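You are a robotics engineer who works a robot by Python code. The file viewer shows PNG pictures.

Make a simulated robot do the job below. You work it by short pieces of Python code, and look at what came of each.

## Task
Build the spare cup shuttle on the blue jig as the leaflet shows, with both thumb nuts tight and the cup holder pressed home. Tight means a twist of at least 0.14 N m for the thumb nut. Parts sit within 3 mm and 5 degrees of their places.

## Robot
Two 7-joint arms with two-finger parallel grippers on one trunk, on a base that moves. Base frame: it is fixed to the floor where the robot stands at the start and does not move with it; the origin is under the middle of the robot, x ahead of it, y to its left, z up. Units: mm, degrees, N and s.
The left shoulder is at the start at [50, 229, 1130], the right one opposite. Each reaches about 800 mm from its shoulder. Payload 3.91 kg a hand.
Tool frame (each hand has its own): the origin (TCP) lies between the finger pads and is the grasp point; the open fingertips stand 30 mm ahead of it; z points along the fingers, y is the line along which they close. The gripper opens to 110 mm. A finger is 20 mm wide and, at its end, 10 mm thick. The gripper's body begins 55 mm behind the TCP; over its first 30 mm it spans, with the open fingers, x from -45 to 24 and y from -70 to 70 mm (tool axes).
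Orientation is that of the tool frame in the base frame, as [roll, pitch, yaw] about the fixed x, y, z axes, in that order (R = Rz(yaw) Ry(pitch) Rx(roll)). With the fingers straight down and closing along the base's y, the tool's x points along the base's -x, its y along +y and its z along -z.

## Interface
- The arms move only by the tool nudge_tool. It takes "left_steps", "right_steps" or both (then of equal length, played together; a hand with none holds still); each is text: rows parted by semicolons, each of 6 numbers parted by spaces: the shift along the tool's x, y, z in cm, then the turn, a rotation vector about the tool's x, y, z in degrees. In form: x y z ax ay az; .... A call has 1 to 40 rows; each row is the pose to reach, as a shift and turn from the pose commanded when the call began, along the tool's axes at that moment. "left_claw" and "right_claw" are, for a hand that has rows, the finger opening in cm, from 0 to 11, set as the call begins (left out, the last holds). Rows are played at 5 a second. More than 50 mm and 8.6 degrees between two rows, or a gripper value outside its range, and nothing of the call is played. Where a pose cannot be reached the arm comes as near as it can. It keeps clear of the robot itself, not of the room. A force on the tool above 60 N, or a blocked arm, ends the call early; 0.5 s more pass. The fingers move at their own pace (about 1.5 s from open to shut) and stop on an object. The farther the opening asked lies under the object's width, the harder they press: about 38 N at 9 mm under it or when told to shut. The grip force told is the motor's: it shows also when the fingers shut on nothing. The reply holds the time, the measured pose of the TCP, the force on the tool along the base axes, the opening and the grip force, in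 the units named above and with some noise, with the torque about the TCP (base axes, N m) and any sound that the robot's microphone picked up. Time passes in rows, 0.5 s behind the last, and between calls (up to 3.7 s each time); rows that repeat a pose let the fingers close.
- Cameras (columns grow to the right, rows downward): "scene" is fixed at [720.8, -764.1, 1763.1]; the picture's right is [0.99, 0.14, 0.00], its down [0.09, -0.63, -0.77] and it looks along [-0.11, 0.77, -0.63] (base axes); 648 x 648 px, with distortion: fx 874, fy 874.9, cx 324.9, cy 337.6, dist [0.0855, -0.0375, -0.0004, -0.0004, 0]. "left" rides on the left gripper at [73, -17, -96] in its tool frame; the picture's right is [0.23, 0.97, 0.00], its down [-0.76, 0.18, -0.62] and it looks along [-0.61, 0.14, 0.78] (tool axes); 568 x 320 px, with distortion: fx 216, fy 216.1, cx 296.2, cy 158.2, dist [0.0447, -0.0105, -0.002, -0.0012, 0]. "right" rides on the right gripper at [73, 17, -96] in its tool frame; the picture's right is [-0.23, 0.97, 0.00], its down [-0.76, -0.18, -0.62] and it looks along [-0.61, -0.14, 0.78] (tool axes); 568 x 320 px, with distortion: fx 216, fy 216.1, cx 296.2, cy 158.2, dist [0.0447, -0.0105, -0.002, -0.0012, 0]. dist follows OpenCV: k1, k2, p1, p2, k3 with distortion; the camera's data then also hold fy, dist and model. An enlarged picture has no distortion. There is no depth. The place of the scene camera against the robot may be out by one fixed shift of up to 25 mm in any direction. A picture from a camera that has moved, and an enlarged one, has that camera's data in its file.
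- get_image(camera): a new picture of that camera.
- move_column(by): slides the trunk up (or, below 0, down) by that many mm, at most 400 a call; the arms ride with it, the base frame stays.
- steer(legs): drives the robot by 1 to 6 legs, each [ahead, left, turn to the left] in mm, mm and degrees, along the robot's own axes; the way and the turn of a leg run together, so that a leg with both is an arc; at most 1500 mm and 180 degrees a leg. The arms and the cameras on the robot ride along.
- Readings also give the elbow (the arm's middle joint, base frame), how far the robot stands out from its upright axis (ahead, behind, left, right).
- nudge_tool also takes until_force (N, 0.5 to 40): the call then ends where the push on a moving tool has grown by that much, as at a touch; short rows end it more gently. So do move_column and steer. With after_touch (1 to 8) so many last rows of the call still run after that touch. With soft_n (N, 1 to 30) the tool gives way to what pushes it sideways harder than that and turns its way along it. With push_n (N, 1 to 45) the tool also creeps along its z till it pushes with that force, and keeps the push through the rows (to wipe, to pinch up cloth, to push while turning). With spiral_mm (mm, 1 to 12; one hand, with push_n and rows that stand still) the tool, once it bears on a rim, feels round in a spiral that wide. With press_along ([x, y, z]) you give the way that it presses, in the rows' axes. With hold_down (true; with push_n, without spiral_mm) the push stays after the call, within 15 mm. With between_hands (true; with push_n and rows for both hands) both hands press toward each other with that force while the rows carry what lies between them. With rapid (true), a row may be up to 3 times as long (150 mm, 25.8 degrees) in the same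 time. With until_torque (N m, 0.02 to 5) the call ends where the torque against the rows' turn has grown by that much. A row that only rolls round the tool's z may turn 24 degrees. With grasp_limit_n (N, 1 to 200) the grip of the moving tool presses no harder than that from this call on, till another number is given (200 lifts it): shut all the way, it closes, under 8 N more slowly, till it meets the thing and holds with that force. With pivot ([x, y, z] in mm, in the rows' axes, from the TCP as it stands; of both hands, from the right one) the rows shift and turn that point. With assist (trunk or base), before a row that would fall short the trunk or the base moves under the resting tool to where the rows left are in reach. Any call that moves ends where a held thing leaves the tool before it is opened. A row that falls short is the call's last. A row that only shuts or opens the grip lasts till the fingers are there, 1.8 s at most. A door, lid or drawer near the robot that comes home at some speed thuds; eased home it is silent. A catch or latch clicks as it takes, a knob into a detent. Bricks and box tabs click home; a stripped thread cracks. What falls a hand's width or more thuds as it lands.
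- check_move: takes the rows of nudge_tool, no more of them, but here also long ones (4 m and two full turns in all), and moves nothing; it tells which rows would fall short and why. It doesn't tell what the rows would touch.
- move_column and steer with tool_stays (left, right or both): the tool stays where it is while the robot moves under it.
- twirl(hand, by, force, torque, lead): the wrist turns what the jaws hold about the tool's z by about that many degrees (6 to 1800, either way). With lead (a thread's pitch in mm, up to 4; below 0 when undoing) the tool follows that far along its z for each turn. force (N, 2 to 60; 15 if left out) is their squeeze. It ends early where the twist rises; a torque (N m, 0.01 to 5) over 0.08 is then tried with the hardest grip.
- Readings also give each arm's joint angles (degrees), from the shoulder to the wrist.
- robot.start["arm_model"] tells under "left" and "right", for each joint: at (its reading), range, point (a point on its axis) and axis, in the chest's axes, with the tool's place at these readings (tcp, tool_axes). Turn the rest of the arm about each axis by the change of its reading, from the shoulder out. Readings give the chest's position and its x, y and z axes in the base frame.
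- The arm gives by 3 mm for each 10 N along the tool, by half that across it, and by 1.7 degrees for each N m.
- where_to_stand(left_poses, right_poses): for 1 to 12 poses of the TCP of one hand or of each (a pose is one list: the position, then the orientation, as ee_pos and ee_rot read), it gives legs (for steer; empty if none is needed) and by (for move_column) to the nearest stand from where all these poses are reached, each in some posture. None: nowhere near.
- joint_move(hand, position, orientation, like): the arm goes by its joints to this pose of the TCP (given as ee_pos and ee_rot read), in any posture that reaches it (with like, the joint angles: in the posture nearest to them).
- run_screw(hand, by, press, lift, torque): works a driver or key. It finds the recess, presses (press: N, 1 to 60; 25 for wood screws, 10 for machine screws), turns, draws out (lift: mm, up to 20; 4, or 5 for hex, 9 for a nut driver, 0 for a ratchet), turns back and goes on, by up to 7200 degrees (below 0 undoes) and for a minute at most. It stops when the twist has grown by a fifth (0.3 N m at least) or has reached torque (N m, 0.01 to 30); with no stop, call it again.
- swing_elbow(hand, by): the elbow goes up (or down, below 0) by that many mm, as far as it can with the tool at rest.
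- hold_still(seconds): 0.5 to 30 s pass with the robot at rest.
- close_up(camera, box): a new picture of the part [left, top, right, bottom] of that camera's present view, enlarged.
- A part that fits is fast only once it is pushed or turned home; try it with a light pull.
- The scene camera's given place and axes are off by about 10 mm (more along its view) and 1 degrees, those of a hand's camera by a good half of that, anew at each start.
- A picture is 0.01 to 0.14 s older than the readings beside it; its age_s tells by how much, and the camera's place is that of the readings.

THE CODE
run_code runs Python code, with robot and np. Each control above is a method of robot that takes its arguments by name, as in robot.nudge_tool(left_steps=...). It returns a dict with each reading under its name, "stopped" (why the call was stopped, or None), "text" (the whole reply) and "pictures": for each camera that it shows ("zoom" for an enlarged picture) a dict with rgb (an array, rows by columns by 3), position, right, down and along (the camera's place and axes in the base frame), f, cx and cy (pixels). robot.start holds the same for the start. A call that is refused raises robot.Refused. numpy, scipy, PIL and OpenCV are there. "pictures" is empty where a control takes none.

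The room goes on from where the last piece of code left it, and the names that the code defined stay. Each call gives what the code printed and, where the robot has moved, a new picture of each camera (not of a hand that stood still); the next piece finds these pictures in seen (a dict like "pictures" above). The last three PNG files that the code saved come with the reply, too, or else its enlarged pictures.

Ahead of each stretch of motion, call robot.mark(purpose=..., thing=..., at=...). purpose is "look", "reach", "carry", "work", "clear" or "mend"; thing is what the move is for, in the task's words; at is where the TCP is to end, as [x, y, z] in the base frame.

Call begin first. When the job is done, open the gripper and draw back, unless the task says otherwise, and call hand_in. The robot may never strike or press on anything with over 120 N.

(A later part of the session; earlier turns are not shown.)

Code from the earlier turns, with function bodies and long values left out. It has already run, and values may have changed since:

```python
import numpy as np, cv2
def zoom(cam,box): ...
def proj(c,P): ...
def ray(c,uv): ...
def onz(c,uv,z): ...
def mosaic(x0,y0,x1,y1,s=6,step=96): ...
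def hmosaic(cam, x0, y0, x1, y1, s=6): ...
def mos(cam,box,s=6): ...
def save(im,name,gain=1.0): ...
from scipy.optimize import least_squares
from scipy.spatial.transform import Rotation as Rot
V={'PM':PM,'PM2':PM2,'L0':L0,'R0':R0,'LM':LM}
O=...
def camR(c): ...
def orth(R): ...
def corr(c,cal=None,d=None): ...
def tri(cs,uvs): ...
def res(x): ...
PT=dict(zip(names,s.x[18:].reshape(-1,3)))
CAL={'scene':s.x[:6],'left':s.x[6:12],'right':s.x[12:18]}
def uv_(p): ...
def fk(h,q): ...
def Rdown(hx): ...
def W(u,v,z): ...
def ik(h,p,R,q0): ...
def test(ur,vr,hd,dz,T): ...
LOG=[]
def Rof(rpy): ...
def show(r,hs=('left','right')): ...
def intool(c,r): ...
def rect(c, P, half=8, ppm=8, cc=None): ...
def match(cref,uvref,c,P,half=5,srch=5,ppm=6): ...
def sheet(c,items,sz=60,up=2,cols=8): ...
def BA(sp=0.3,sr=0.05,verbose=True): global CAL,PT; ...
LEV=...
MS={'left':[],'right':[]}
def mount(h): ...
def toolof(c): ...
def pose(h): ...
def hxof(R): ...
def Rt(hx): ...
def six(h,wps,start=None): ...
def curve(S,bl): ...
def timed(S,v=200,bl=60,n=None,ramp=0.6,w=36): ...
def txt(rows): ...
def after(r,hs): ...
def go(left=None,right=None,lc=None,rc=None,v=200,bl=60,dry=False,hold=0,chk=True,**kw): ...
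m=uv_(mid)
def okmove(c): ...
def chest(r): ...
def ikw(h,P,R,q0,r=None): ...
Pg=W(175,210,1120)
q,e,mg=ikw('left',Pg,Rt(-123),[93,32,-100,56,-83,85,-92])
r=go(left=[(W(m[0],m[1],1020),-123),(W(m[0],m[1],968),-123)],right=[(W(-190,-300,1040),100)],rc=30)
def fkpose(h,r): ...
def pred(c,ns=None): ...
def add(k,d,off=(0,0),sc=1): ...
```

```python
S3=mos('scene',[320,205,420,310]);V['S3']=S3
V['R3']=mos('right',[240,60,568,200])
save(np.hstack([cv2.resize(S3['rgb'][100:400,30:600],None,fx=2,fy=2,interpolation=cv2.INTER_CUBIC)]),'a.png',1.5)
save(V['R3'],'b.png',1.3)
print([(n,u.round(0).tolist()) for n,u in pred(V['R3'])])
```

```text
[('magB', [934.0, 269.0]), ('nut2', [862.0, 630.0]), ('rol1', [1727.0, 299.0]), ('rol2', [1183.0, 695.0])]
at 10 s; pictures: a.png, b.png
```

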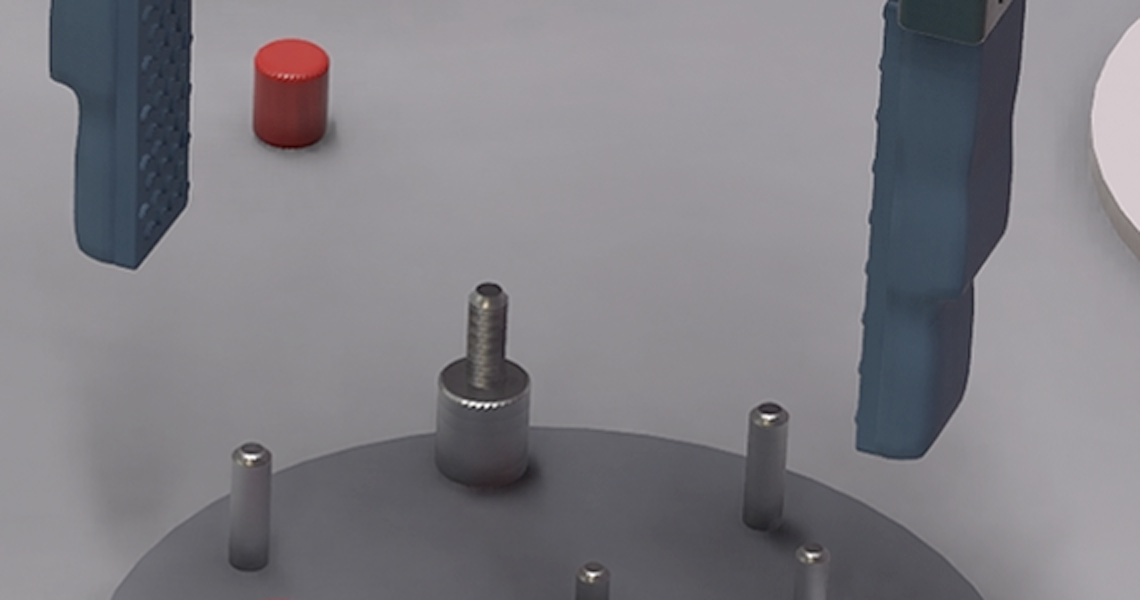

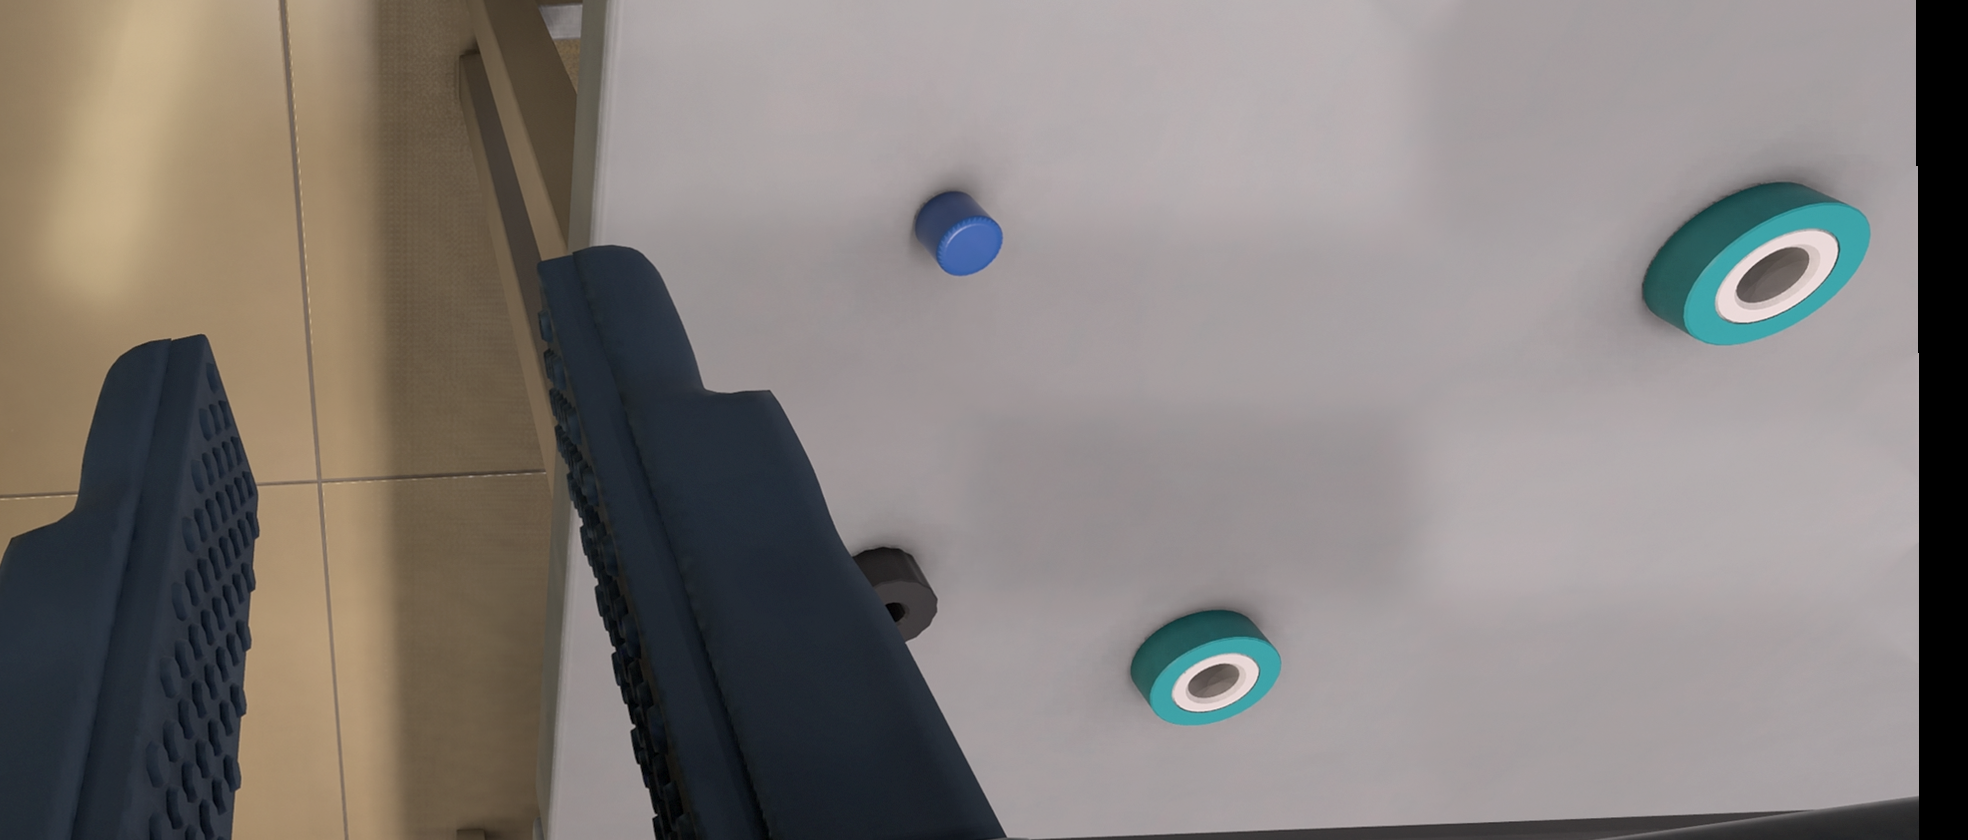

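```python
add('R3',dict(magB=(970,247),rol1=(1779,275),rol2=(1216,682)))
# fingertip observations: (view, view giving the tool pose, sx, sy, opening, uv)
FO=[('L3','L3',1,-1,109.9,(456,474)),('L3','L3',-1,-1,109.9,(461,655)),('L3','L3',1,1,109.9,(1521,710)),('L3','L3',-1,1,109.9,(1441,853)),
    ('S3','L3',1,1,109.9,(30+135/2,100+269/2)),('S3','L3',-1,1,109.9,(30+188/2,100+205/2)),('S3','L3',1,-1,109.9,(30+857/2,100+451/2)),
    ('R0','R0',-1,-1,110,(59,922)),('R0','R0',1,1,110,(1131,528)),('R0','R0',-1,1,110,(1116,714)),
    ('R3','R3',1,1,30.2,(538,262)),('R3','R3',1,-1,30.2,(205,335)),('R3','R3',-1,-1,30.2,(258,492))]
FP=np.array([10.,0.5])
MNT={h:(np.array([73.2,-16.6 if h=='left' else 17,-95.6]),mount(h)[1]) for h in MS}
def mount(h): return MNT[h]
def BA(sp=0.35,sr=0.05,verbose=True):
    global CAL,PT,FP
    names=[n for n in O if len(O[n])>=2]
    hv=[k for k in V if V[k]['name']!='scene' and any(k in O[n] for n in names)]
    P0=np.array([PT[n] if n in PT else tri([corr(V[k]) for k in O[n]],list(O[n].values())) for n in names])
    obs={k:([i for i,n in enumerate(names) if k in O[n]],np.array([O[n][k] for n in names if k in O[n]],float)) for k in V}
    lev=[[names.index(n) for n in g if n in names] for g in LEV]
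    TP={f[1]:toolof(V[f[1]]) for f in FO}
    def fres(C,D,fp):
        r=[]
        for k,kt,sx,sy,w,uv in FO:
            p,R=TP[kt];Q=p+R@np.array([sx*fp[0],sy*(w/2+fp[1]),30]);d=D[hv.index(kt)];c0=np.array(V[kt]['position'])
            Q=C[kt]['position']+Rot.from_rotvec(np.radians(d[3:])).apply(Q-(C[kt]['position']-d[:3]))
            r.append(proj(C[k],Q)[0]-uv)
        return np.array(r)
    def res(x,det=False):
        cal={'scene':x[:6],'left':x[6:12],'right':x[12:18]}
        D=x[18:18+6*len(hv)].reshape(-1,6);P=x[18+6*len(hv):-2].reshape(-1,3)
        C={k:corr(V[k],cal,D[hv.index(k)] if k in hv else None) for k in V if len(obs[k][0]) or any(f[0]==k for f in FO)}
        if det: return fres(C,D,x[-2:])
        r=[x[:3]/15,x[3:6]/0.8,x[6:9]/5,x[9:12]/0.5,x[12:15]/5,x[15:18]/0.5,(D/np.array([sp]*3+[sr]*3)).ravel(),fres(C,D,x[-2:]).ravel()/2.5]
        for g in lev: r.append((P[g,2]-P[g,2].mean())/0.05)
        for k,(ii,uv) in obs.items():
            if len(ii):
                e=(proj(C[k],P[ii])-uv).ravel()/V[k].get('sig',0.8)
                r.append(e/(1+e*e/6)**0.25)
        return np.concatenate(r)
    x0=np.r_[CAL['scene'],CAL['left'],CAL['right'],np.concatenate([V[k].get('d',np.zeros(6)) for k in hv]),P0.ravel(),FP]
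    s=least_squares(res,x0,method='lm');x=s.x
    CAL={'scene':x[:6],'left':x[6:12],'right':x[12:18]};FP=x[-2:]
    for i,k in enumerate(hv): V[k]['d']=x[18+6*i:24+6*i]
    PT.update(dict(zip(names,x[18+6*len(hv):-2].reshape(-1,3))))
    if verbose:
        sd=np.sqrt(np.diag(np.linalg.inv(s.jac.T@s.jac)))
        for i,k in enumerate(CAL): print(k,CAL[k],'+-',sd[6*i:6*i+6])
        print('FP',FP,res(x,True).round(0).tolist())
        for k,(ii,uv) in obs.items():
            if len(ii):
                e=proj(corr(V[k]),np.array([PT[names[i]] for i in ii]))-uv;en=np.linalg.norm(e,axis=1)
                print(k,len(ii),'rms %.2f'%np.sqrt((en**2).mean()),'worst',names[ii[en.argmax()]],'%.1f'%en.max(),V[k].get('d',''))
BA()
for n in ['J1','J4','JPn','JPf','b_B','b_w1','b_hs','b_hl','magB','magR']: print(n,uv_(PT[n]),end='; ')
```

```text
scene [  7.56 -17.61  -1.77  -0.02  -0.2   -0.85] +- [1.17 1.01 1.18 0.04 0.05 0.04]
left [-1.95  7.01  5.08 -0.8   0.5   0.05] +- [0.2  0.21 0.39 0.06 0.05 0.05]
right [-5.31  0.4  15.16 -0.2   0.06 -0.04] +- [0.15 0.18 0.43 0.06 0.05 0.04]
FP [9.69 1.22] [[1.0, 0.0], [0.0, -1.0], [-3.0, 0.0], [-1.0, -1.0], [-2.0, 1.0], [-2.0, 0.0], [-1.0, 0.0], [0.0, -1.0], [1.0, 0.0], [1.0, 2.0], [0.0, 1.0], [-1.0, -1.0], [-1.0, 2.0]]
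PM 44 rms 0.65 worst b_hs 1.4 
PM2 4 rms 0.88 worst magB 1.1 
L0 31 rms 0.55 worst b_hs 1.1 [ 0.61  0.54 -0.06  0.04 -0.04  0.01]
R0 23 rms 0.82 worst b_C 1.5 [ 0.29  0.11 -0.42  0.03 -0.02  0.03]
L1 22 rms 0.75 worst pcbh2 1.4 [-0.32 -0.06  0.16  0.    0.03  0.05]
R1 27 rms 1.17 worst pad2 3.5 [-0.82 -0.35  0.21 -0.    0.05  0.01]
L2 23 rms 0.48 worst sock 0.9 [ 0.31  0.35  0.15  0.03 -0.03 -0.03]
L3 12 rms 0.54 worst b_hl 1.0 [-0.06 -0.49  0.31 -0.02  0.01 -0.03]
R3 3 rms 0.75 worst rol1 1.0 [-0.01 -0.11 -0.36 -0.02  0.05 -0.04]
J1 [-65.96  77.5  901.45]; J4 [ 88.7  -86.31 901.45]; JPn [-48.61  -4.74 909.13]; JPf [ 71.31  -4.11 908.98]; b_B [173.11 218.28 905.17]; b_w1 [251.9  167.85 899.33]; b_hs [152.02 179.11 886.15]; b_hl [271.85 178.63 885.8 ]; magB [ -77.95 -342.2   893.16]; magR [201.55 342.65 893.14];
at 10 s; pictures: none, as the robot has not moved
```

```python
JC=(PT['JPn']+PT['JPf'])/2
dd=(PT['J2']-PT['J1'])+(PT['J4']-PT['J3']);d2=(PT['J1']-PT['J3'])+(PT['J2']-PT['J4'])
TH=float(np.degrees(np.arctan2(dd[1],dd[0])+np.arctan2(d2[1],d2[0]))-90)/2;th=np.radians(TH)
U=np.array([np.cos(th),np.sin(th),0]);Vv=np.array([-np.sin(th),np.cos(th),0]);print(TH,JC)
def hxof(R): return (np.degrees(np.arctan2(R[1,0],R[0,0]))-TH+180)%360-180
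def Rt(hx): return Rdown(hx+TH)
def show(r,hs=('left','right')):
    LOG.append(r)
    if r.get('stopped'): print('STOPPED:',r['stopped'])
    extra=[l for l in r['text'].split('\n') if not l.startswith(('left_','right_','trunk travel','robot x','stands out','chest','time')) and 'joints allow' not in l]
    if extra: print(' | '.join(extra))
    for h in hs:
        p,R=pose(h)
        print('t=%.1f'%r['time'],h,uv_(p),'ee',(uv_(r[h+'_ee_pos'])-uv_(p)).round(1),'hx %.2f tilt %.2f %.2f'%(hxof(R),np.degrees(R[:,2]@U),np.degrees(R[:,2]@Vv)),'F',r[h+'_ft_force'],'T',r[h+'_wrist_torque'],'w',r[h+'_width'],'g',r[h+'_gripper_force'],'q',np.round(r[h+'_joint angles']).astype(int).tolist())
def after(r,hs): show(r,hs)
from scipy.ndimage import map_coordinates
from scipy.optimize import minimize
def grads(c):
    if 'G' not in c:
        im=cv2.GaussianBlur(np.sqrt(c['rgb'].astype(np.float32)+4),(0,0),1.1)
        gx=cv2.Sobel(im,cv2.CV_32F,1,0)/8;gy=cv2.Sobel(im,cv2.CV_32F,0,1)/8
        c['G']=np.stack([(gx*gx).sum(2),(gx*gy).sum(2),(gy*gy).sum(2)],2)
    return c['G']
def escore(c,cc,Q,T,each=False):
    G=grads(c);uv=proj(cc,Q);t=proj(cc,Q+0.01*T)-uv;t/=np.linalg.norm(t,axis=1,keepdims=True);nx,ny=t[:,1],-t[:,0]
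    g=[map_coordinates(G[...,i],[uv[:,1],uv[:,0]],order=1,mode='constant') for i in range(3)]
    gn=np.maximum(g[0]*nx*nx+2*g[1]*nx*ny+g[2]*ny*ny,0);s=(gn+1e-5)**0.25*(gn/(g[0]+g[2]+1e-4))**2
    return s if each else s.mean()
def ring(P,r,dz=0,a0=0,a1=360,n=72):
    a=np.radians(np.linspace(a0,a1,n,endpoint=False))[:,None]
    return np.array(P)+r*(np.cos(a)*U+np.sin(a)*Vv)+[0,0,dz],-np.sin(a)*U+np.cos(a)*Vv
def rings(P,cs):
    L=[ring(P,*x) for x in cs];return np.vstack([l[0] for l in L]),np.vstack([l[1] for l in L])
def fitc(c,P,cs,srch=1.5,cc=None):
    cc=cc or corr(c);Q,T=rings(P,cs);g=np.arange(-srch,srch+1e-6,0.15)
    D=np.array([a*U+b*Vv for a in g for b in g])
    s=escore(c,cc,(Q[None]+D[:,None]).reshape(-1,3),np.tile(T,(len(D),1)),True).reshape(len(D),-1).mean(1)
    d=D[s.argmax()];o=minimize(lambda x:-escore(c,cc,Q+[x[0],x[1],0],T),d[:2],method='Nelder-Mead',options=dict(xatol=0.01,fatol=1e-5,initial_simplex=d[:2]+np.array([[0,0],[.1,0],[0,.1]])))
    return np.array(P)+[o.x[0],o.x[1],0],-o.fun
def radii(c,P,rmax,dzs=(0,),top=4):
    cc=corr(c);rs=np.arange(0.8,rmax,0.05);S=np.array([[escore(c,cc,*ring(P,r,dz)) for r in rs] for dz in dzs])
    from scipy.ndimage import maximum_filter
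    pk=np.argwhere((S==maximum_filter(S,5)));pk=sorted(pk,key=lambda i:-S[tuple(i)])[:top]
    return [(round(float(rs[j]),2),round(float(dzs[i]),2),round(float(S[i,j]),2)) for i,j in pk]
dzs=np.arange(-2.5,0.6,0.1)
for n,rm in (('b_D',4),('b_B',4),('b_w1',4),('b_p1',4),('b_sL',4),('b_hs',5),('b_hl',6),('b_red',11),('b_blue',11)): print(n,radii(V['L3'],PT[n],rm,dzs))
for n,rm,k in (('rol1',16,'R3'),('magB',7,'R3'),('sock',9,'L2'),('coil',7,'L2'),('tb',15,'L2'),('t1',5,'L2'),('JPn',5,'R1'),('JPf',5,'R1'),('J1',6,'R1'),('bu2',7,'L1'),('nut1',12,'R0'),('pcbh2',5,'L2')): print(n,uv_(PT[n]),radii(V[k],PT[n],rm,dzs))
print('plate',radii(V['L3'],(PT['b_hs']+PT['b_hl'])/2,75,(0,),2))
```

```text
17.63258622502442 [493.45 264.06 909.06]
b_D [(1.25, 0.5, 1.04), (1.55, -0.3, 0.88), (1.9, 0.1, 0.84), (0.8, -2.5, 0.75)]
b_B [(1.85, 0.1, 0.94), (1.2, 0.4, 0.87), (1.55, -0.5, 0.82), (3.0, -0.7, 0.43)]
b_w1 [(1.0, 0.4, 0.89), (1.6, 0.0, 0.72), (1.45, -0.7, 0.71), (1.2, -0.4, 0.69)]
b_p1 [(1.15, 0.0, 1.39), (2.5, -0.4, 0.46), (2.9, -2.5, 0.42), (3.1, -2.5, 0.42)]
b_sL [(1.95, 0.4, 0.89), (3.0, -1.2, 0.55), (1.6, -2.2, 0.27)]
b_hs [(3.35, 0.0, 1.1), (3.05, -1.5, 0.57), (2.45, -2.5, 0.56), (2.05, -1.5, 0.54)]
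b_hl [(4.35, 0.0, 0.82), (2.65, -2.5, 0.46), (1.65, -0.7, 0.37), (1.15, 0.2, 0.34)]
b_red [(6.25, 0.1, 1.06), (6.2, -2.4, 1.01), (5.9, -1.4, 1.0), (9.3, 0.5, 0.95)]
b_blue [(9.1, 0.5, 0.97), (9.3, -0.2, 0.95), (6.45, -2.5, 0.94), (6.05, -0.3, 0.94)]
rol1 [  69.37 -353.84  890.65] [(9.9, -0.1, 1.3), (5.7, -0.8, 1.26), (14.9, -0.4, 0.96), (6.6, 0.0, 0.92)]
magB [ -90.67 -337.41  893.16] [(5.95, -0.4, 1.05), (4.6, 0.5, 0.46), (3.7, -2.3, 0.34), (3.8, -0.7, 0.3)]
sock [-14.23 244.95 901.38] [(3.0, -0.2, 1.11), (3.85, 0.5, 1.04), (7.05, 0.5, 0.84), (7.45, 0.5, 0.81)]
coil [  4.84 357.81 910.23] [(4.3, 0.3, 1.57), (5.85, -1.5, 1.12), (2.25, -2.5, 0.56), (1.6, 0.0, 0.14)]
tb [383.22 307.16 893.91] [(6.85, 0.2, 1.42), (13.65, -2.0, 0.7), (12.4, 0.1, 0.43), (14.85, -2.5, 0.34)]
t1 [344.29 346.15 884.92] [(3.45, 0.0, 1.62), (1.75, -2.3, 0.67)]
JPn [-59.96  -0.07 909.13] [(1.25, 0.1, 1.49), (3.0, -0.8, 0.96), (2.35, -2.5, 0.94)]
JPf [ 59.96   0.07 908.98] [(2.25, -0.1, 1.21), (3.9, -0.5, 0.69)]
J1 [-76.98  82.24 901.45] [(2.85, 0.5, 1.78), (3.8, -2.2, 1.16), (4.2, -0.1, 1.01), (5.95, -2.5, 0.26)]
bu2 [-72.38 245.22 904.12] [(3.15, -0.2, 1.48), (4.05, -2.5, 1.37), (4.9, 0.5, 1.35), (4.55, -0.4, 1.34)]
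nut1 [ -75.21 -168.21  892.8 ] [(3.9, -0.3, 1.33), (10.3, 0.5, 1.1), (0.85, -2.5, 0.34), (0.8, 0.5, 0.07)]
pcbh2 [ -2.28 262.03 892.05] [(2.25, -1.2, 1.06), (2.9, 0.2, 1.01), (4.85, 0.5, 0.05)]
plate [(68.75, 0.0, 0.45), (69.75, 0.0, 0.13)]
at 10 s; pictures: none, as the robot has not moved
```

```python
def toolw(c):
    p,R=toolof(c);d=c.get('d')
    if d is None: return p,R
    Rd=Rot.from_rotvec(np.radians(d[3:])).as_matrix();cp=corr(c)['position']
    return cp+Rd@(p-(cp-d[:3])),Rd@R
mid=(PT['b_B']+PT['b_w1'])/2;dv=uv_(PT['b_B'])-uv_(PT['b_w1']);hx=np.degrees(np.arctan2(dv[1],dv[0]))+90-360
off=toolw(V['L3'])[0]-toolof(V['L3'])[0];print(uv_(mid),hx,off)
Pg=np.array([mid[0],mid[1],886+2.2+30])-off
robot.mark(purpose='reach',thing='base plate',at=Pg.round(0).tolist())
p,R=pose('left')
r=go(left=[(Pg+[0,0,25],hx),(Pg,hx)],v=70,bl=20)
def grip(h,w,**kw):
    r=robot.nudge_tool(**{h+'_steps':'0 0 0 0 0 0',h+'_claw':w/10},**kw);show(r,[h]);return r
V['L4']=mos('left',[150,0,440,200])
save(cv2.resize(V['L4']['rgb'],None,fx=.6,fy=.6,interpolation=cv2.INTER_AREA),'a.png',1.3)
```

```text
[201.95 196.67 902.25] -122.85250045048275 [-0.04 -0.53  0.28]
t=11.5 left [199.46 193.4  917.85] ee [ 1.4 -0.1  0.4] hx -123.21 tilt -0.32 -0.01 F [0.2, 0.4, -0.8] T [-0.03, 0.06, 0.01] w 109.9 g 0.0 q [95, 22, -109, 42, -74, 82, -98]
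at 12 s; pictures: scene, left, a.png
```

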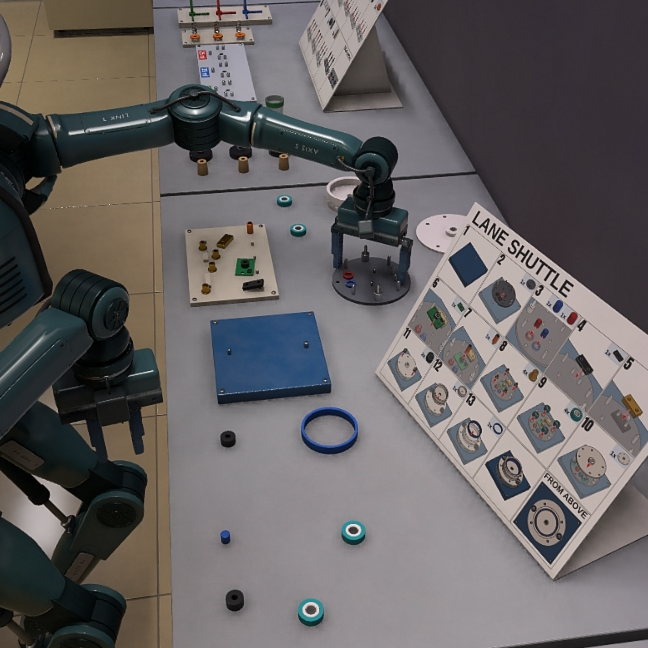

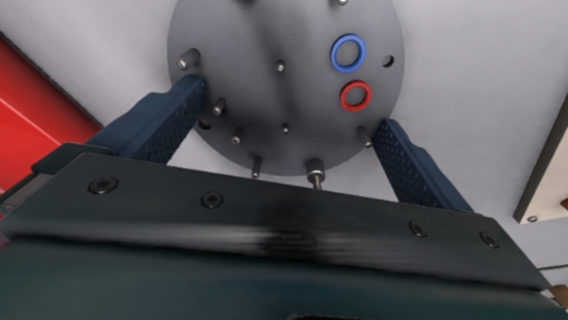

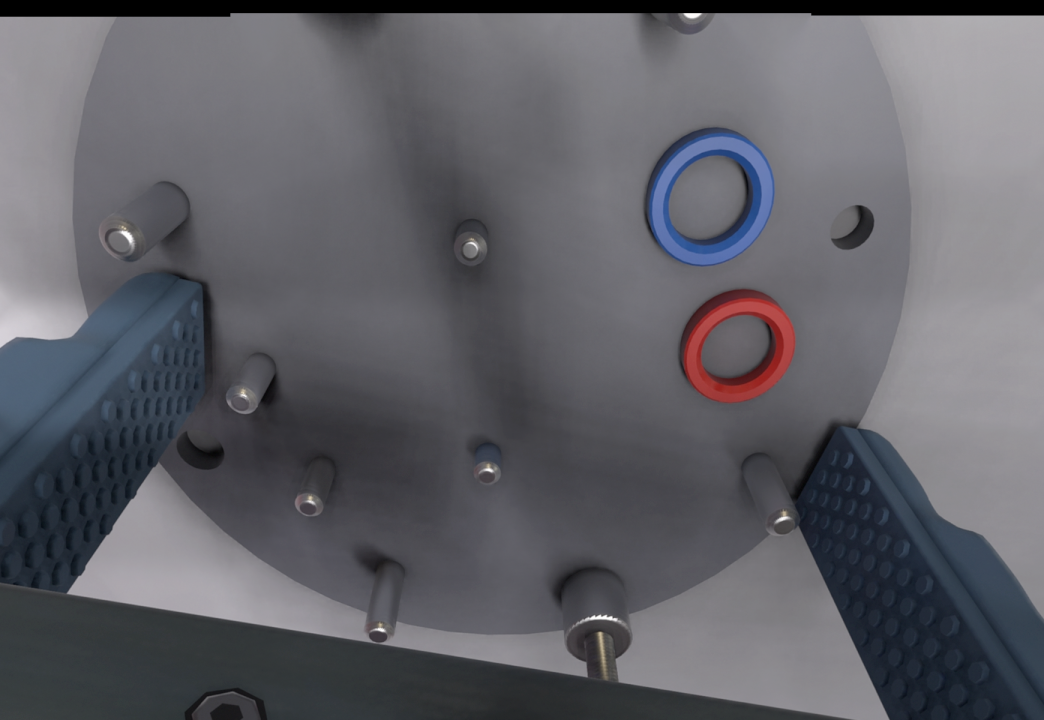

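```python
SH={'pin6':[(1.25,0),(1.85,-0.4)],'pin5':[(1.15,0)],'pinw':[(1.0,0),(1.6,-0.4)],'stud':[(1.95,0)],'ringm':[(9.1,0),(7.1,0)]}
SHP=dict(b_A=SH['pin6'],b_B=SH['pin6'],b_C=SH['pin6'],b_D=SH['pin6'],b_p1=SH['pin5'],b_p2=SH['pin5'],b_w1=SH['pinw'],b_w2=SH['pinw'],b_sL=SH['stud'],b_sR=SH['stud'],b_red=SH['ringm'],b_blue=SH['ringm'],b_hs=[(3.35,0)],b_hl=[(4.35,0)],
   JPn=[(1.25,0)],JPf=[(2.25,0)],J1=[(2.85,0)],J2=[(2.85,0)],J3=[(2.85,0)],J4=[(2.85,0)],T1=[(2.85,0)],T2=[(2.85,0)],T3=[(2.85,0)],T4=[(2.85,0)])
def auto(k,ns,srch=1.5,pts=None):
    c=V[k];cc=corr(c);out=[]
    for n in ns:
        P,s=fitc(c,(pts or PT)[n],SHP[n],srch,cc);out.append((n,proj(cc,P)[0],s,uv_(P)-uv_((pts or PT)[n])))
    return out
a4=auto('L4',['b_D','b_p1','b_p2','b_w1','b_w2','b_B','b_C','b_red','b_blue','b_hs'],2.5)
for n,uv,s,d in a4: print(n,uv*0.6,round(s,2),d)
print(radii(V['L4'],onz(corr(V['L4']),a4[8][1],PT['b_blue'][2])[0],11,dzs,7))
robot.mark(purpose='reach',thing='base plate',at=Pg.round(0).tolist())
r=grip('left',88)
V['L5']=mos('left',[150,0,440,200])
save(cv2.resize(V['L5']['rgb'],None,fx=.5,fy=.5,interpolation=cv2.INTER_AREA),'a.png',1.3)
```

```text
b_D [118.61 242.28] 0.88 [-0.58 -0.61  0.  ]
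b_p1 [470.37 249.64] 1.17 [-0.57 -0.86  0.  ]
b_p2 [491.3  467.37] 0.78 [-1.89 -2.13  0.  ]
b_w1 [237.63 404.53] 0.54 [-0.15 -0.64  0.  ]
b_w2 [308.09 508.44] 0.61 [-0.62 -0.7   0.  ]
b_B [784.14 526.09] 0.71 [-0.47 -0.81  0.  ]
b_C [377.72 636.58] 0.83 [-0.51 -0.69  0.  ]
b_red [740.75 354.06] 0.78 [-0.76 -0.16  0.  ]
b_blue [712.7  202.76] 0.8 [-0.78 -0.37  0.  ]
b_hs [851.69 227.55] 1.09 [-0.26 -0.91  0.  ]
[(9.0, 0.2, 0.94), (7.25, 0.0, 0.89), (9.15, -0.6, 0.88), (6.3, -1.1, 0.85), (9.85, -2.5, 0.77), (6.7, -2.3, 0.75), (5.95, -2.5, 0.73)]
t=12.5 left [199.56 193.37 917.85] ee [ 1.4 -0.1  0.4] hx -123.21 tilt -0.32 -0.00 F [-0.4, -1.0, 0.4] T [0.02, -0.12, 0.01] w 98.4 g 38.0 q [95, 22, -109, 42, -74, 82, -98]
at 13 s; pictures: scene, left, a.png
```

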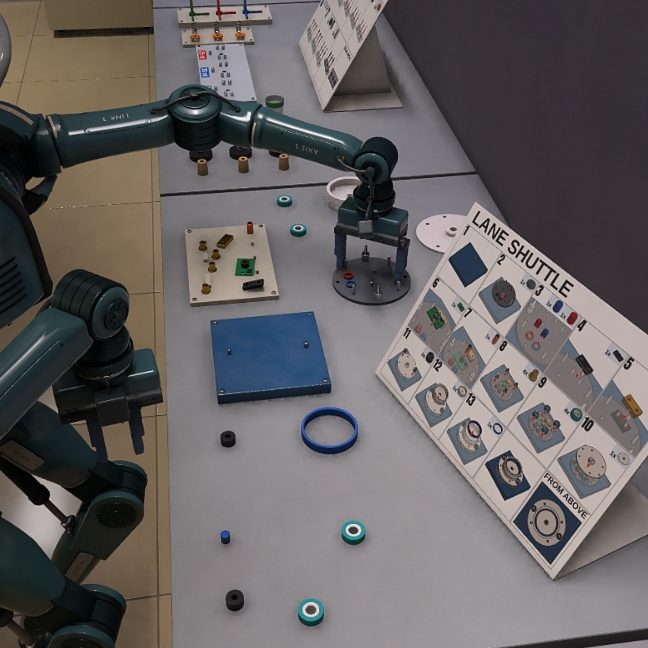

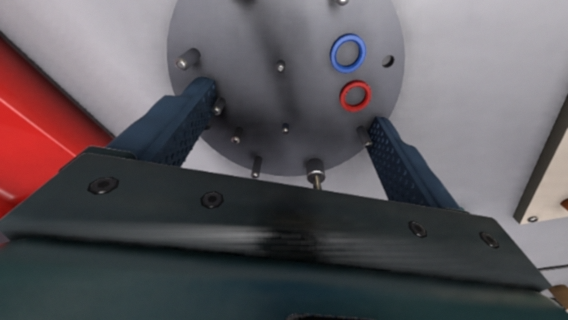

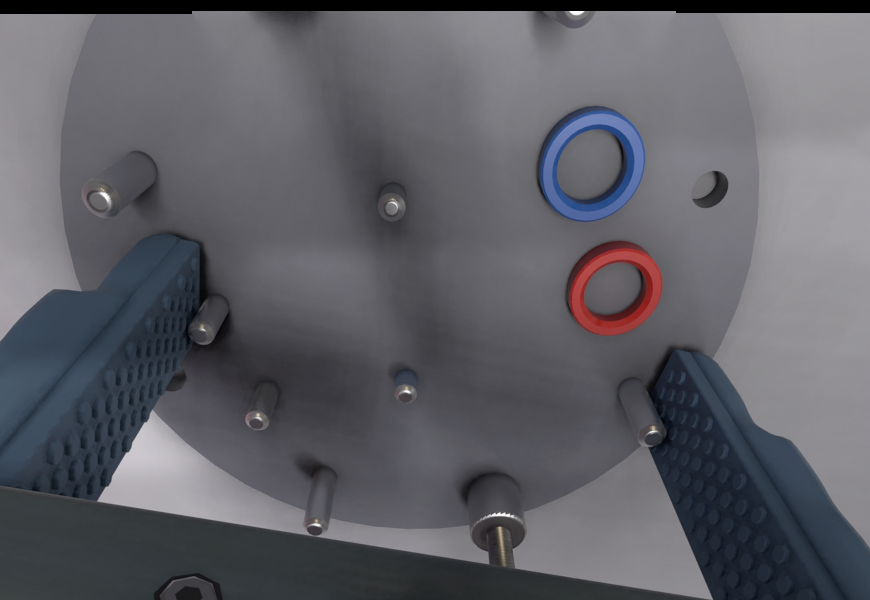

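```python
# base plate model in its own frame
add('L4',{n:uv for n,uv,s,d in a4 if n not in('b_p2',)});O['b_p2']['L4']=(486.5/0.6,478/0.6)
BA(verbose=False)
bc=(PT['b_hs']+PT['b_hl'])/2;dv=PT['b_hl']-PT['b_hs'];ang=np.arctan2(dv[1],dv[0]);Rb=Rot.from_euler('z',ang).as_matrix()
BM={n:Rb.T@(PT[n]-bc) for n in PT if n.startswith('b_')}
print({n:BM[n].round(2).tolist() for n in BM});print(uv_(bc),np.degrees(ang)-TH,{n:uv_(PT[n]).round(2).tolist() for n in ('J1','J2','J3','J4','JPn','JPf')})
CMD={h:pose(h) for h in('left','right')}
def go(left=None,right=None,lc=None,rc=None,v=200,bl=60,dry=False,hold=0,chk=True,base='cmd',w=36,**kw):
    Ss={h:six(h,wp,CMD[h] if base=='cmd' else None) for h,wp in (('left',left),('right',right)) if wp is not None}
    N=max(len(timed(S,v,bl,w=w)) for S in Ss.values());a={}
    for h,S in Ss.items():
        rows=timed(S,v,bl,n=N,w=w);rows=np.vstack([rows]+[rows[-1:]]*hold);a[h+'_steps']=txt(rows)
    if dry or chk:
        c=robot.check_move(**a)
        if dry: print(N,c['text']);return c
        if not okmove(c): print('NOT RUN',c['text']);raise RuntimeError('check')
    if lc is not None: a['left_claw']=lc/10
    if rc is not None: a['right_claw']=rc/10
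    r=robot.nudge_tool(**a,**kw);show(r,list(Ss))
    for h,S in Ss.items():
        p,R=CMD[h];CMD[h]=(p+R@S[-1,:3],R@Rot.from_rotvec(np.radians(S[-1,3:])).as_matrix())
        pa,Ra=pose(h)
        print('   err',uv_(pa)-uv_(CMD[h][0]),'yaw %.2f'%(hxof(Ra)-hxof(CMD[h][1])))
        if r['stopped'] or 'push_n' in kw or 'soft_n' in kw: CMD[h]=(pa,Ra)
    return r
def held(c,P,R):
    p,Rr=toolw(c);return Rr.T@(P-p),Rr.T@R
def toolfor(Hd,P,R):
    Rr=R@Hd[1].T;return P-Rr@Hd[0],Rr
Hd=held(V['L4'],bc,Rb);RJ=Rot.from_euler('z',th).as_matrix()
JT=899.3
pt,Rr=toolfor(Hd,W(0,0,909.1+5+5),RJ);p,R=pose('left')
robot.mark(purpose='carry',thing='base plate',at=(pt-[0,0,15]).round(0).tolist())
r=go(left=[(p+[0,0,60],R),(pt+[0,0,28],Rr),(pt,Rr)],v=170,bl=40)
V['L6']=mos('left',[60,0,520,200]);V['S6']=mos('scene',[205,305,335,405])
save(cv2.resize(V['L6']['rgb'],None,fx=.45,fy=.45,interpolation=cv2.INTER_AREA),'a.png',1.3);save(V['S6'],'b.png',1.3)
```

```text
{'b_hs': [-59.85, -0.0, 0.06], 'b_hl': [59.85, -0.0, -0.06], 'b_red': [-39.15, 12.66, 4.04], 'b_blue': [-39.11, -12.55, 4.36], 'b_A': [-38.99, -38.55, 19.24], 'b_B': [-38.98, 39.25, 19.22], 'b_C': [39.06, 39.09, 19.24], 'b_p1': [-3.1, -18.86, 7.18], 'b_p2': [9.04, 19.25, 7.2], 'b_sL': [0.18, 59.93, 30.17], 'b_w1': [40.08, -10.85, 13.5], 'b_w2': [39.85, 11.03, 13.5], 'b_D': [38.94, -38.89, 19.22], 'b_sR': [0.02, -59.29, 30.16]}
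[201.18 182.27 885.84] -0.4584101415878621 {'J1': [-77.05, 82.18, 901.47], 'J2': [76.83, 82.14, 901.47], 'J3': [-77.17, -82.24, 901.47], 'J4': [76.82, -82.25, 901.47], 'JPn': [-60.07, -0.12, 909.17], 'JPf': [59.81, 0.01, 908.98]}
t=15.6 left [ -0.    11.55 947.02] ee [ 0.8 -0.5  2.7] hx -122.76 tilt -0.26 0.19 F [-0.7, -0.4, -3.4] T [0.06, 0.02, 0.0] w 98.4 g 38.3 q [106, 20, -109, 93, -75, 76, -45]
   err [ 1.52  0.03 -4.1 ] yaw -0.02
at 16 s; pictures: scene, left, a.png, b.png
```

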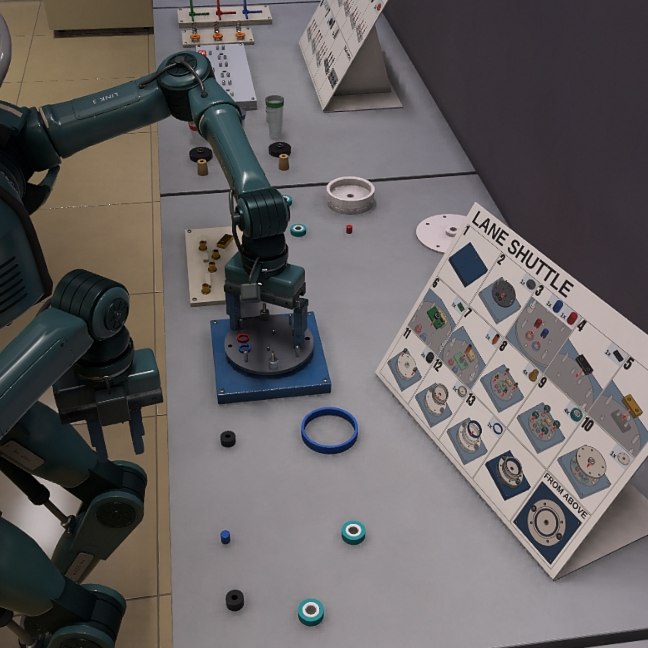

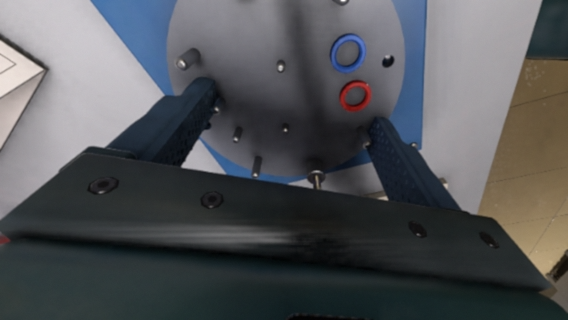

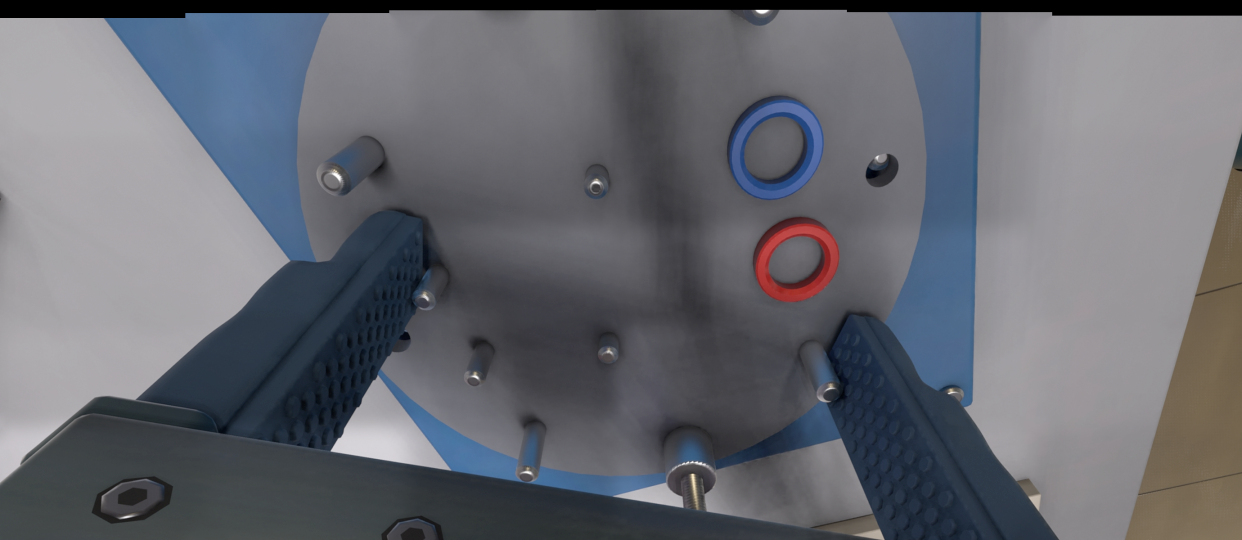

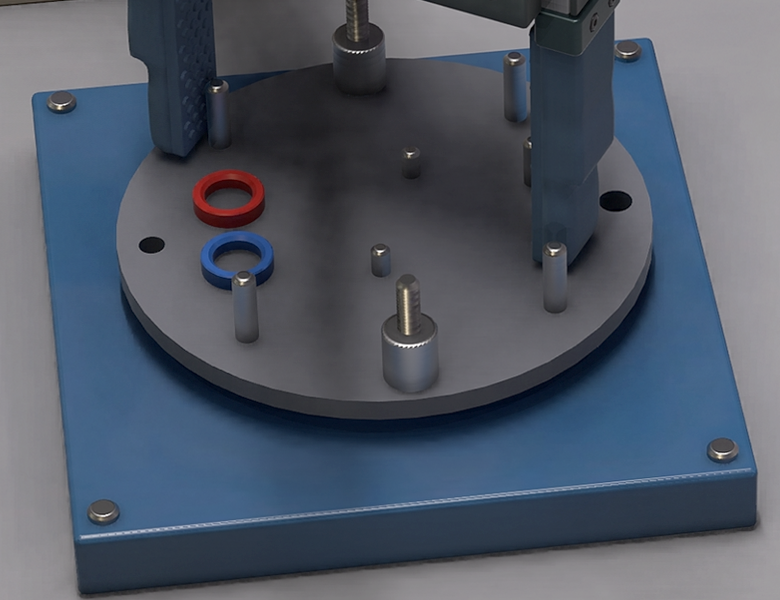

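```python
def solve(model,P0,R0_,obs,static=None,hv=None,prior_tilt=1.0,verbose=True,sp=1.5,sr=0.1):
    # obs: {view:{name:uv}} of the body; static: {name:uv} of fixed points in the hand view hv
    def parts(x):
        return P0+x[:3],Rot.from_rotvec(np.radians(x[3:6])).as_matrix()@R0_
    def res(x,det=False):
        P,R=parts(x);r=[x[:3]/10,x[3:5]/prior_tilt,x[5:6]/5,x[6:9]/sp,x[9:12]/sr];D={}
        for k in set(obs)|({hv} if hv else set()):
            cc=corr(V[k],CAL,x[6:12] if k==hv else None)
            L=[(n,P+R@model[n],uv) for n,uv in obs.get(k,{}).items()]
            if k==hv and static: L+=[(n,PT[n],uv) for n,uv in static.items()]
            if not L: continue
            e=proj(cc,np.array([l[1] for l in L]))-np.array([l[2] for l in L]);D[k]={l[0]:ee.round(1).tolist() for l,ee in zip(L,e)}
            e=e.ravel()/(1.0 if k==hv else 0.6);r.append(e/(1+e*e/4)**0.4)
        return D if det else np.concatenate(r)
    s=least_squares(res,np.zeros(12));P,R=parts(s.x)
    if hv: V[hv]['d']=s.x[6:12]
    if verbose:
        print(res(s.x,True));print('body',uv_(P),'yaw %.2f tilt %.2f %.2f'%(np.degrees(np.arctan2(R[1,0],R[0,0]))-TH,np.degrees(R[:,2]@U),np.degrees(R[:,2]@Vv)),'d',s.x[6:])
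    return P,R
oS=dict(b_hs=(151.5,245),b_hl=(615.5,201),b_A=(244,274.5),b_D=(554.5,246),b_B=(218,84),b_C=(514,56),b_p1=(380.5,247.5),b_p2=(411.5,150),b_sR=(407.5,279.5))
oL={n:(u/0.45,v/0.45) for n,(u,v) in dict(b_D=(330.5,181.5),b_p1=(596,187),b_hs=(882,170),b_w2=(474.5,379.5),b_C=(526.5,476.5),b_B=(829.5,395),b_p2=(608,356),b_w1=(421.5,303)).items()}
def refine(k,o,zs,srch=0.6):
    cc=corr(V[k]);out={}
    for n,uv in o.items():
        P,s=fitc(V[k],onz(cc,uv,zs(n))[0],SHP[n],srch,cc);u2=proj(cc,P)[0]
        out[n]=u2 if np.linalg.norm(u2-uv)<4 else np.array(uv)
    return out
oL=refine('L6',oL,lambda n:915+BM[n][2])
P,R=solve(BM,W(0,0,915),RJ,{'S6':oS,'L6':oL},static=dict(JPn=(880.5/0.45,159/0.45)),hv='L6')
print('holes',uv_(P+R@BM['b_hs']),uv_(P+R@BM['b_hl']))
print([(n,(proj(corr(V['S6']),PT[n])[0]).round(1)) for n in ('J1','J2','J3','J4')])
```

```text
{'L6': {'b_D': [0.8, -0.5], 'b_p1': [-0.8, 1.0], 'b_hs': [0.1, 0.4], 'b_w2': [-1.7, 2.7], 'b_C': [-0.4, -1.1], 'b_B': [2.3, -2.0], 'b_p2': [1.7, -0.7], 'b_w1': [-0.9, 1.4], 'JPn': [0.2, -0.1]}, 'S6': {'b_hs': [0.9, -1.3], 'b_hl': [0.0, -0.9], 'b_A': [-0.5, 0.2], 'b_D': [0.1, -0.1], 'b_B': [-1.0, -0.3], 'b_C': [1.2, 0.9], 'b_p1': [-0.2, 0.5], 'b_p2': [-0.5, 0.4], 'b_sR': [0.3, -0.0]}}
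body [  1.97  -0.64 916.78] yaw -0.05 tilt -0.06 -0.01 d [ 0.56 -0.51  2.02 -0.   -0.01  0.01]
holes [-57.88  -0.58 916.78] [ 61.82  -0.7  916.79]
[('J1', array([61.2, 99.4])), ('J2', array([626.6,  48.1])), ('J3', array([102.8, 509.8])), ('J4', array([722.3, 447.2]))]
at 16 s; pictures: none, as the robot has not moved
```

```python
def rel(h,ds,dyaw=0,claw=None,**kw):
    # ds: list of (du,dv,dz) from the commanded pose; the yaw is done in the first leg
    p,R=CMD[h];R2=Rot.from_euler('z',dyaw,degrees=True).as_matrix()@R
    wp=[(p+d[0]*U+d[1]*Vv+[0,0,d[2]],R2) for d in ds]
    if claw is not None: kw[h[0]+'c']=claw
    return go(**{h:wp},**kw)
robot.mark(purpose='carry',thing='base plate',at=W(-2,12,936).round(0).tolist())
r=rel('left',[(-1.95,0.65,-1.5),(-1.95,0.65,-15.5)],v=10,bl=1.5,until_force=8)
V['S7']=mos('scene',[205,305,335,405]);save(V['S7'],'b.png',1.3)
```

```text
STOPPED: stopped in row 7 (left hand): the force on the tool changed by as much as was asked; the commanded pose now lies on the row's line, as far along as the tool got
stopped in row 7 (left hand): the force on the tool changed by as much as was asked; the commanded pose now lies on the row's line, as far along as the tool got
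t=17.5 left [ -0.93  12.4  945.22] ee [ 0.5 -2.4  1.9] hx -122.65 tilt -0.09 -0.03 F [3.6, -1.0, -3.6] T [0.0, -0.13, -0.08] w 98.4 g 38.4 q [106, 20, -110, 94, -75, 75, -45]
   err [2.54 0.23 9.6 ] yaw 0.09
at 18 s; pictures: scene, b.png
```

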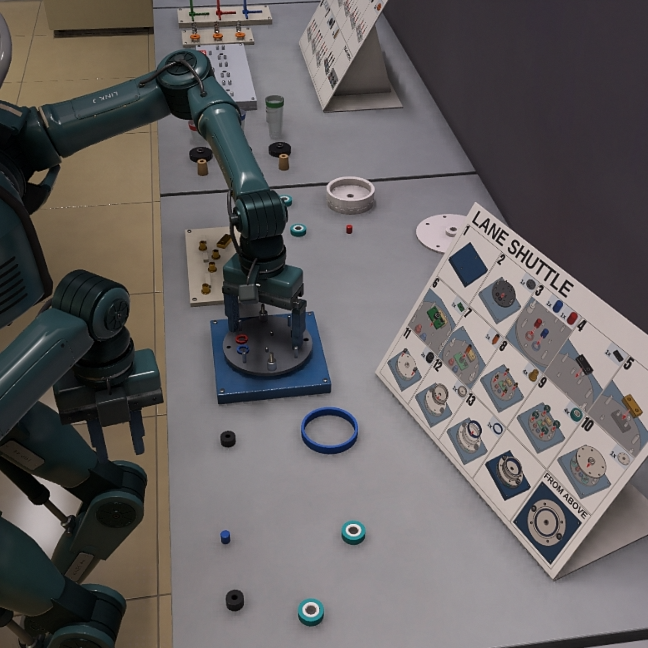

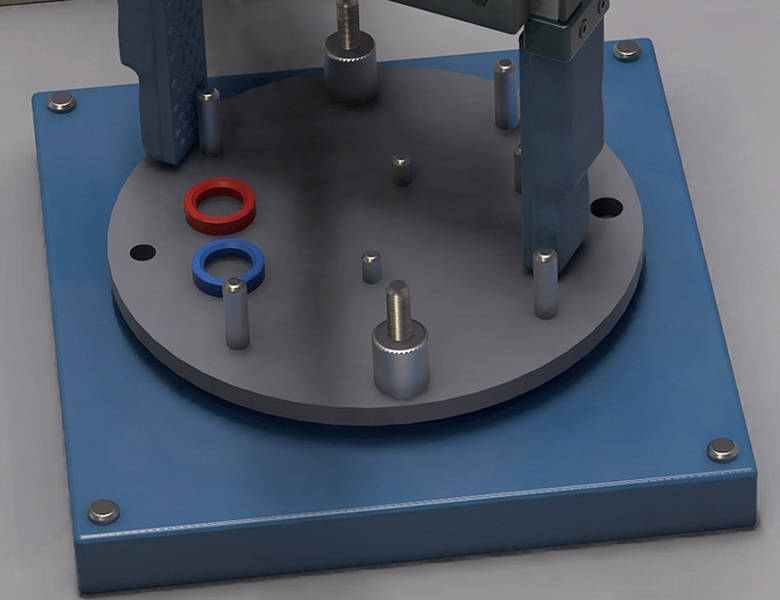

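```python
V['L7']=mos('left',[150,0,440,200])
def track(k0,k1,o,half=9,srch=25):
    out={}
    A=V[k0]['rgb'].astype(np.float32);B=V[k1]['rgb'].astype(np.float32);sh=np.array([V[k1]['cx']-V[k0]['cx'],V[k1]['cy']-V[k0]['cy']])
    for n,uv in o.items():
        T=cv2.getRectSubPix(A,(2*half+1,2*half+1),tuple(map(float,uv)));c=np.array(uv)+sh
        S=cv2.getRectSubPix(B,(2*(half+srch)+1,)*2,tuple(map(float,c)))
        m=cv2.matchTemplate(S,T,cv2.TM_CCOEFF_NORMED);_,mx,_,(x,y)=cv2.minMaxLoc(m)
        if mx>0.6 and 0<x<2*srch and 0<y<2*srch:
            sub=lambda a,b,c_:0.5*(a-c_)/(a-2*b+c_)
            out[n]=c+[x+sub(*m[y,x-1:x+2])-srch,y+sub(*m[y-1:y+2,x])-srch]
    return out
o7=track('S6','S7',oS,half=13);l7=track('L6','L7',oL,half=18,srch=12)
P,R=solve(BM,W(0,0,914),RJ,{'S7':o7,'L7':l7},hv='L7')
print('holes',uv_(P+R@BM['b_hs']),uv_(P+R@BM['b_hl']))
save(V['L7']['rgb'][250:520,1280:1560],'a.png',1.5)
print(r['text'])
```

```text
{'L7': {'b_D': [2.8, -0.2], 'b_p1': [0.3, 3.6], 'b_hs': [8.2, -0.9], 'b_w2': [-2.2, 2.9], 'b_C': [-1.4, -1.6], 'b_B': [-0.2, 0.0], 'b_p2': [1.4, -0.2], 'b_w1': [-0.4, 1.9]}, 'S7': {'b_hs': [1.8, -1.6], 'b_hl': [0.1, -0.4], 'b_A': [-0.2, 0.1], 'b_D': [-0.1, 0.1], 'b_B': [-0.1, -0.2], 'b_p1': [0.0, 0.4], 'b_p2': [-0.2, 0.6], 'b_sR': [0.2, -0.0]}}
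body [ -0.2    1.12 913.19] yaw -0.12 tilt -0.12 0.35 d [-1.08 -0.15  0.37 -0.01 -0.    0.  ]
holes [-60.05   1.24 913.11] [ 59.65   1.   913.26]
time: 17.5
left_ee_pos: [490.0, 273.5, 947.1]
left_ee_rot: [-179.9, -0.1, -105.0]
left_ft_force: [3.6, -1.0, -3.6]
left_wrist_torque: [0.0, -0.13, -0.08]
left_width: 98.4
left_gripper_force: 38.4
left_joint angles: [106.5, 19.9, -110.0, 94.1, -75.1, 75.2, -44.8]
left_elbow: [326.1, 515.4, 1209.6]
right_ee_pos: [389.3, -75.8, 1040.6]
right_ee_rot: [-180.0, 0.1, 117.6]
right_ft_force: [-0.7, 0.4, 0.1]
right_wrist_torque: [0.0, -0.02, -0.02]
right_width: 30.4
right_gripper_force: 0.1
right_joint angles: [119.7, 75.3, -98.7, 133.9, -70.8, 99.2, -48.7]
right_elbow: [265.4, -346.6, 1178.6]
left joints allow a turn about the tool's z of: [130.0, -240.0]
trunk travel left (down, up): [-351.0, 152.0]
robot x, y, heading: [43.0, 144.8, 9.3]
stands out: [521.0, 295.0, 382.0, 586.0]
chest position: [45.7, 150.5, 1131.2]
chest axes: [[0.9869, 0.1614, -0.0006], [-0.1614, 0.9869, 0.0001], [0.0006, 0.0, 1.0]]
stopped in row 7 (left hand): the force on the tool changed by as much as was asked; the commanded pose now lies on the row's line, as far along as the tool got
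at 18 s; pictures: a.png
```

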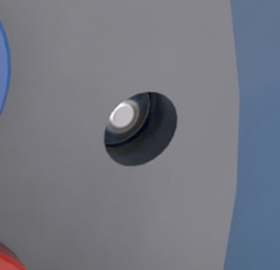

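```python
cc=corr(V['L7']);print(uv_(onz(cc,(1402,365),909.15)[0]),uv_(onz(cc,(1420.5,378.5),913.1)[0]))
r=rel('left',[(0.3,-1.0,-0.8),(0.3,-1.0,-12)],v=10,bl=1,until_force=15)
V['S8']=mos('scene',[205,305,335,405]);save(V['S8'],'b.png',1.3)
o8=track('S7','S8',o7,half=13,srch=40);print(o8)
```

```text
[-59.84   0.55 909.15] [-60.28   0.85 913.1 ]
t=19.7 left [ -1.64  11.16 937.94] ee [ 1.  -0.7  0.8] hx -122.45 tilt -0.17 0.18 F [0.7, 0.6, 6.0] T [0.25, -0.03, 0.06] w 98.4 g 37.6 q [106, 20, -110, 94, -76, 75, -45]
   err [-1.01 -0.24  4.73] yaw 0.21
{'b_A': array([236.9 , 306.22]), 'b_D': array([545.99, 277.33]), 'b_B': array([210.63, 116.09]), 'b_p1': array([372.46, 278.98]), 'b_p2': array([403.55, 181.55]), 'b_sR': array([399.71, 311.05])}
at 20 s; pictures: scene, left, b.png
```

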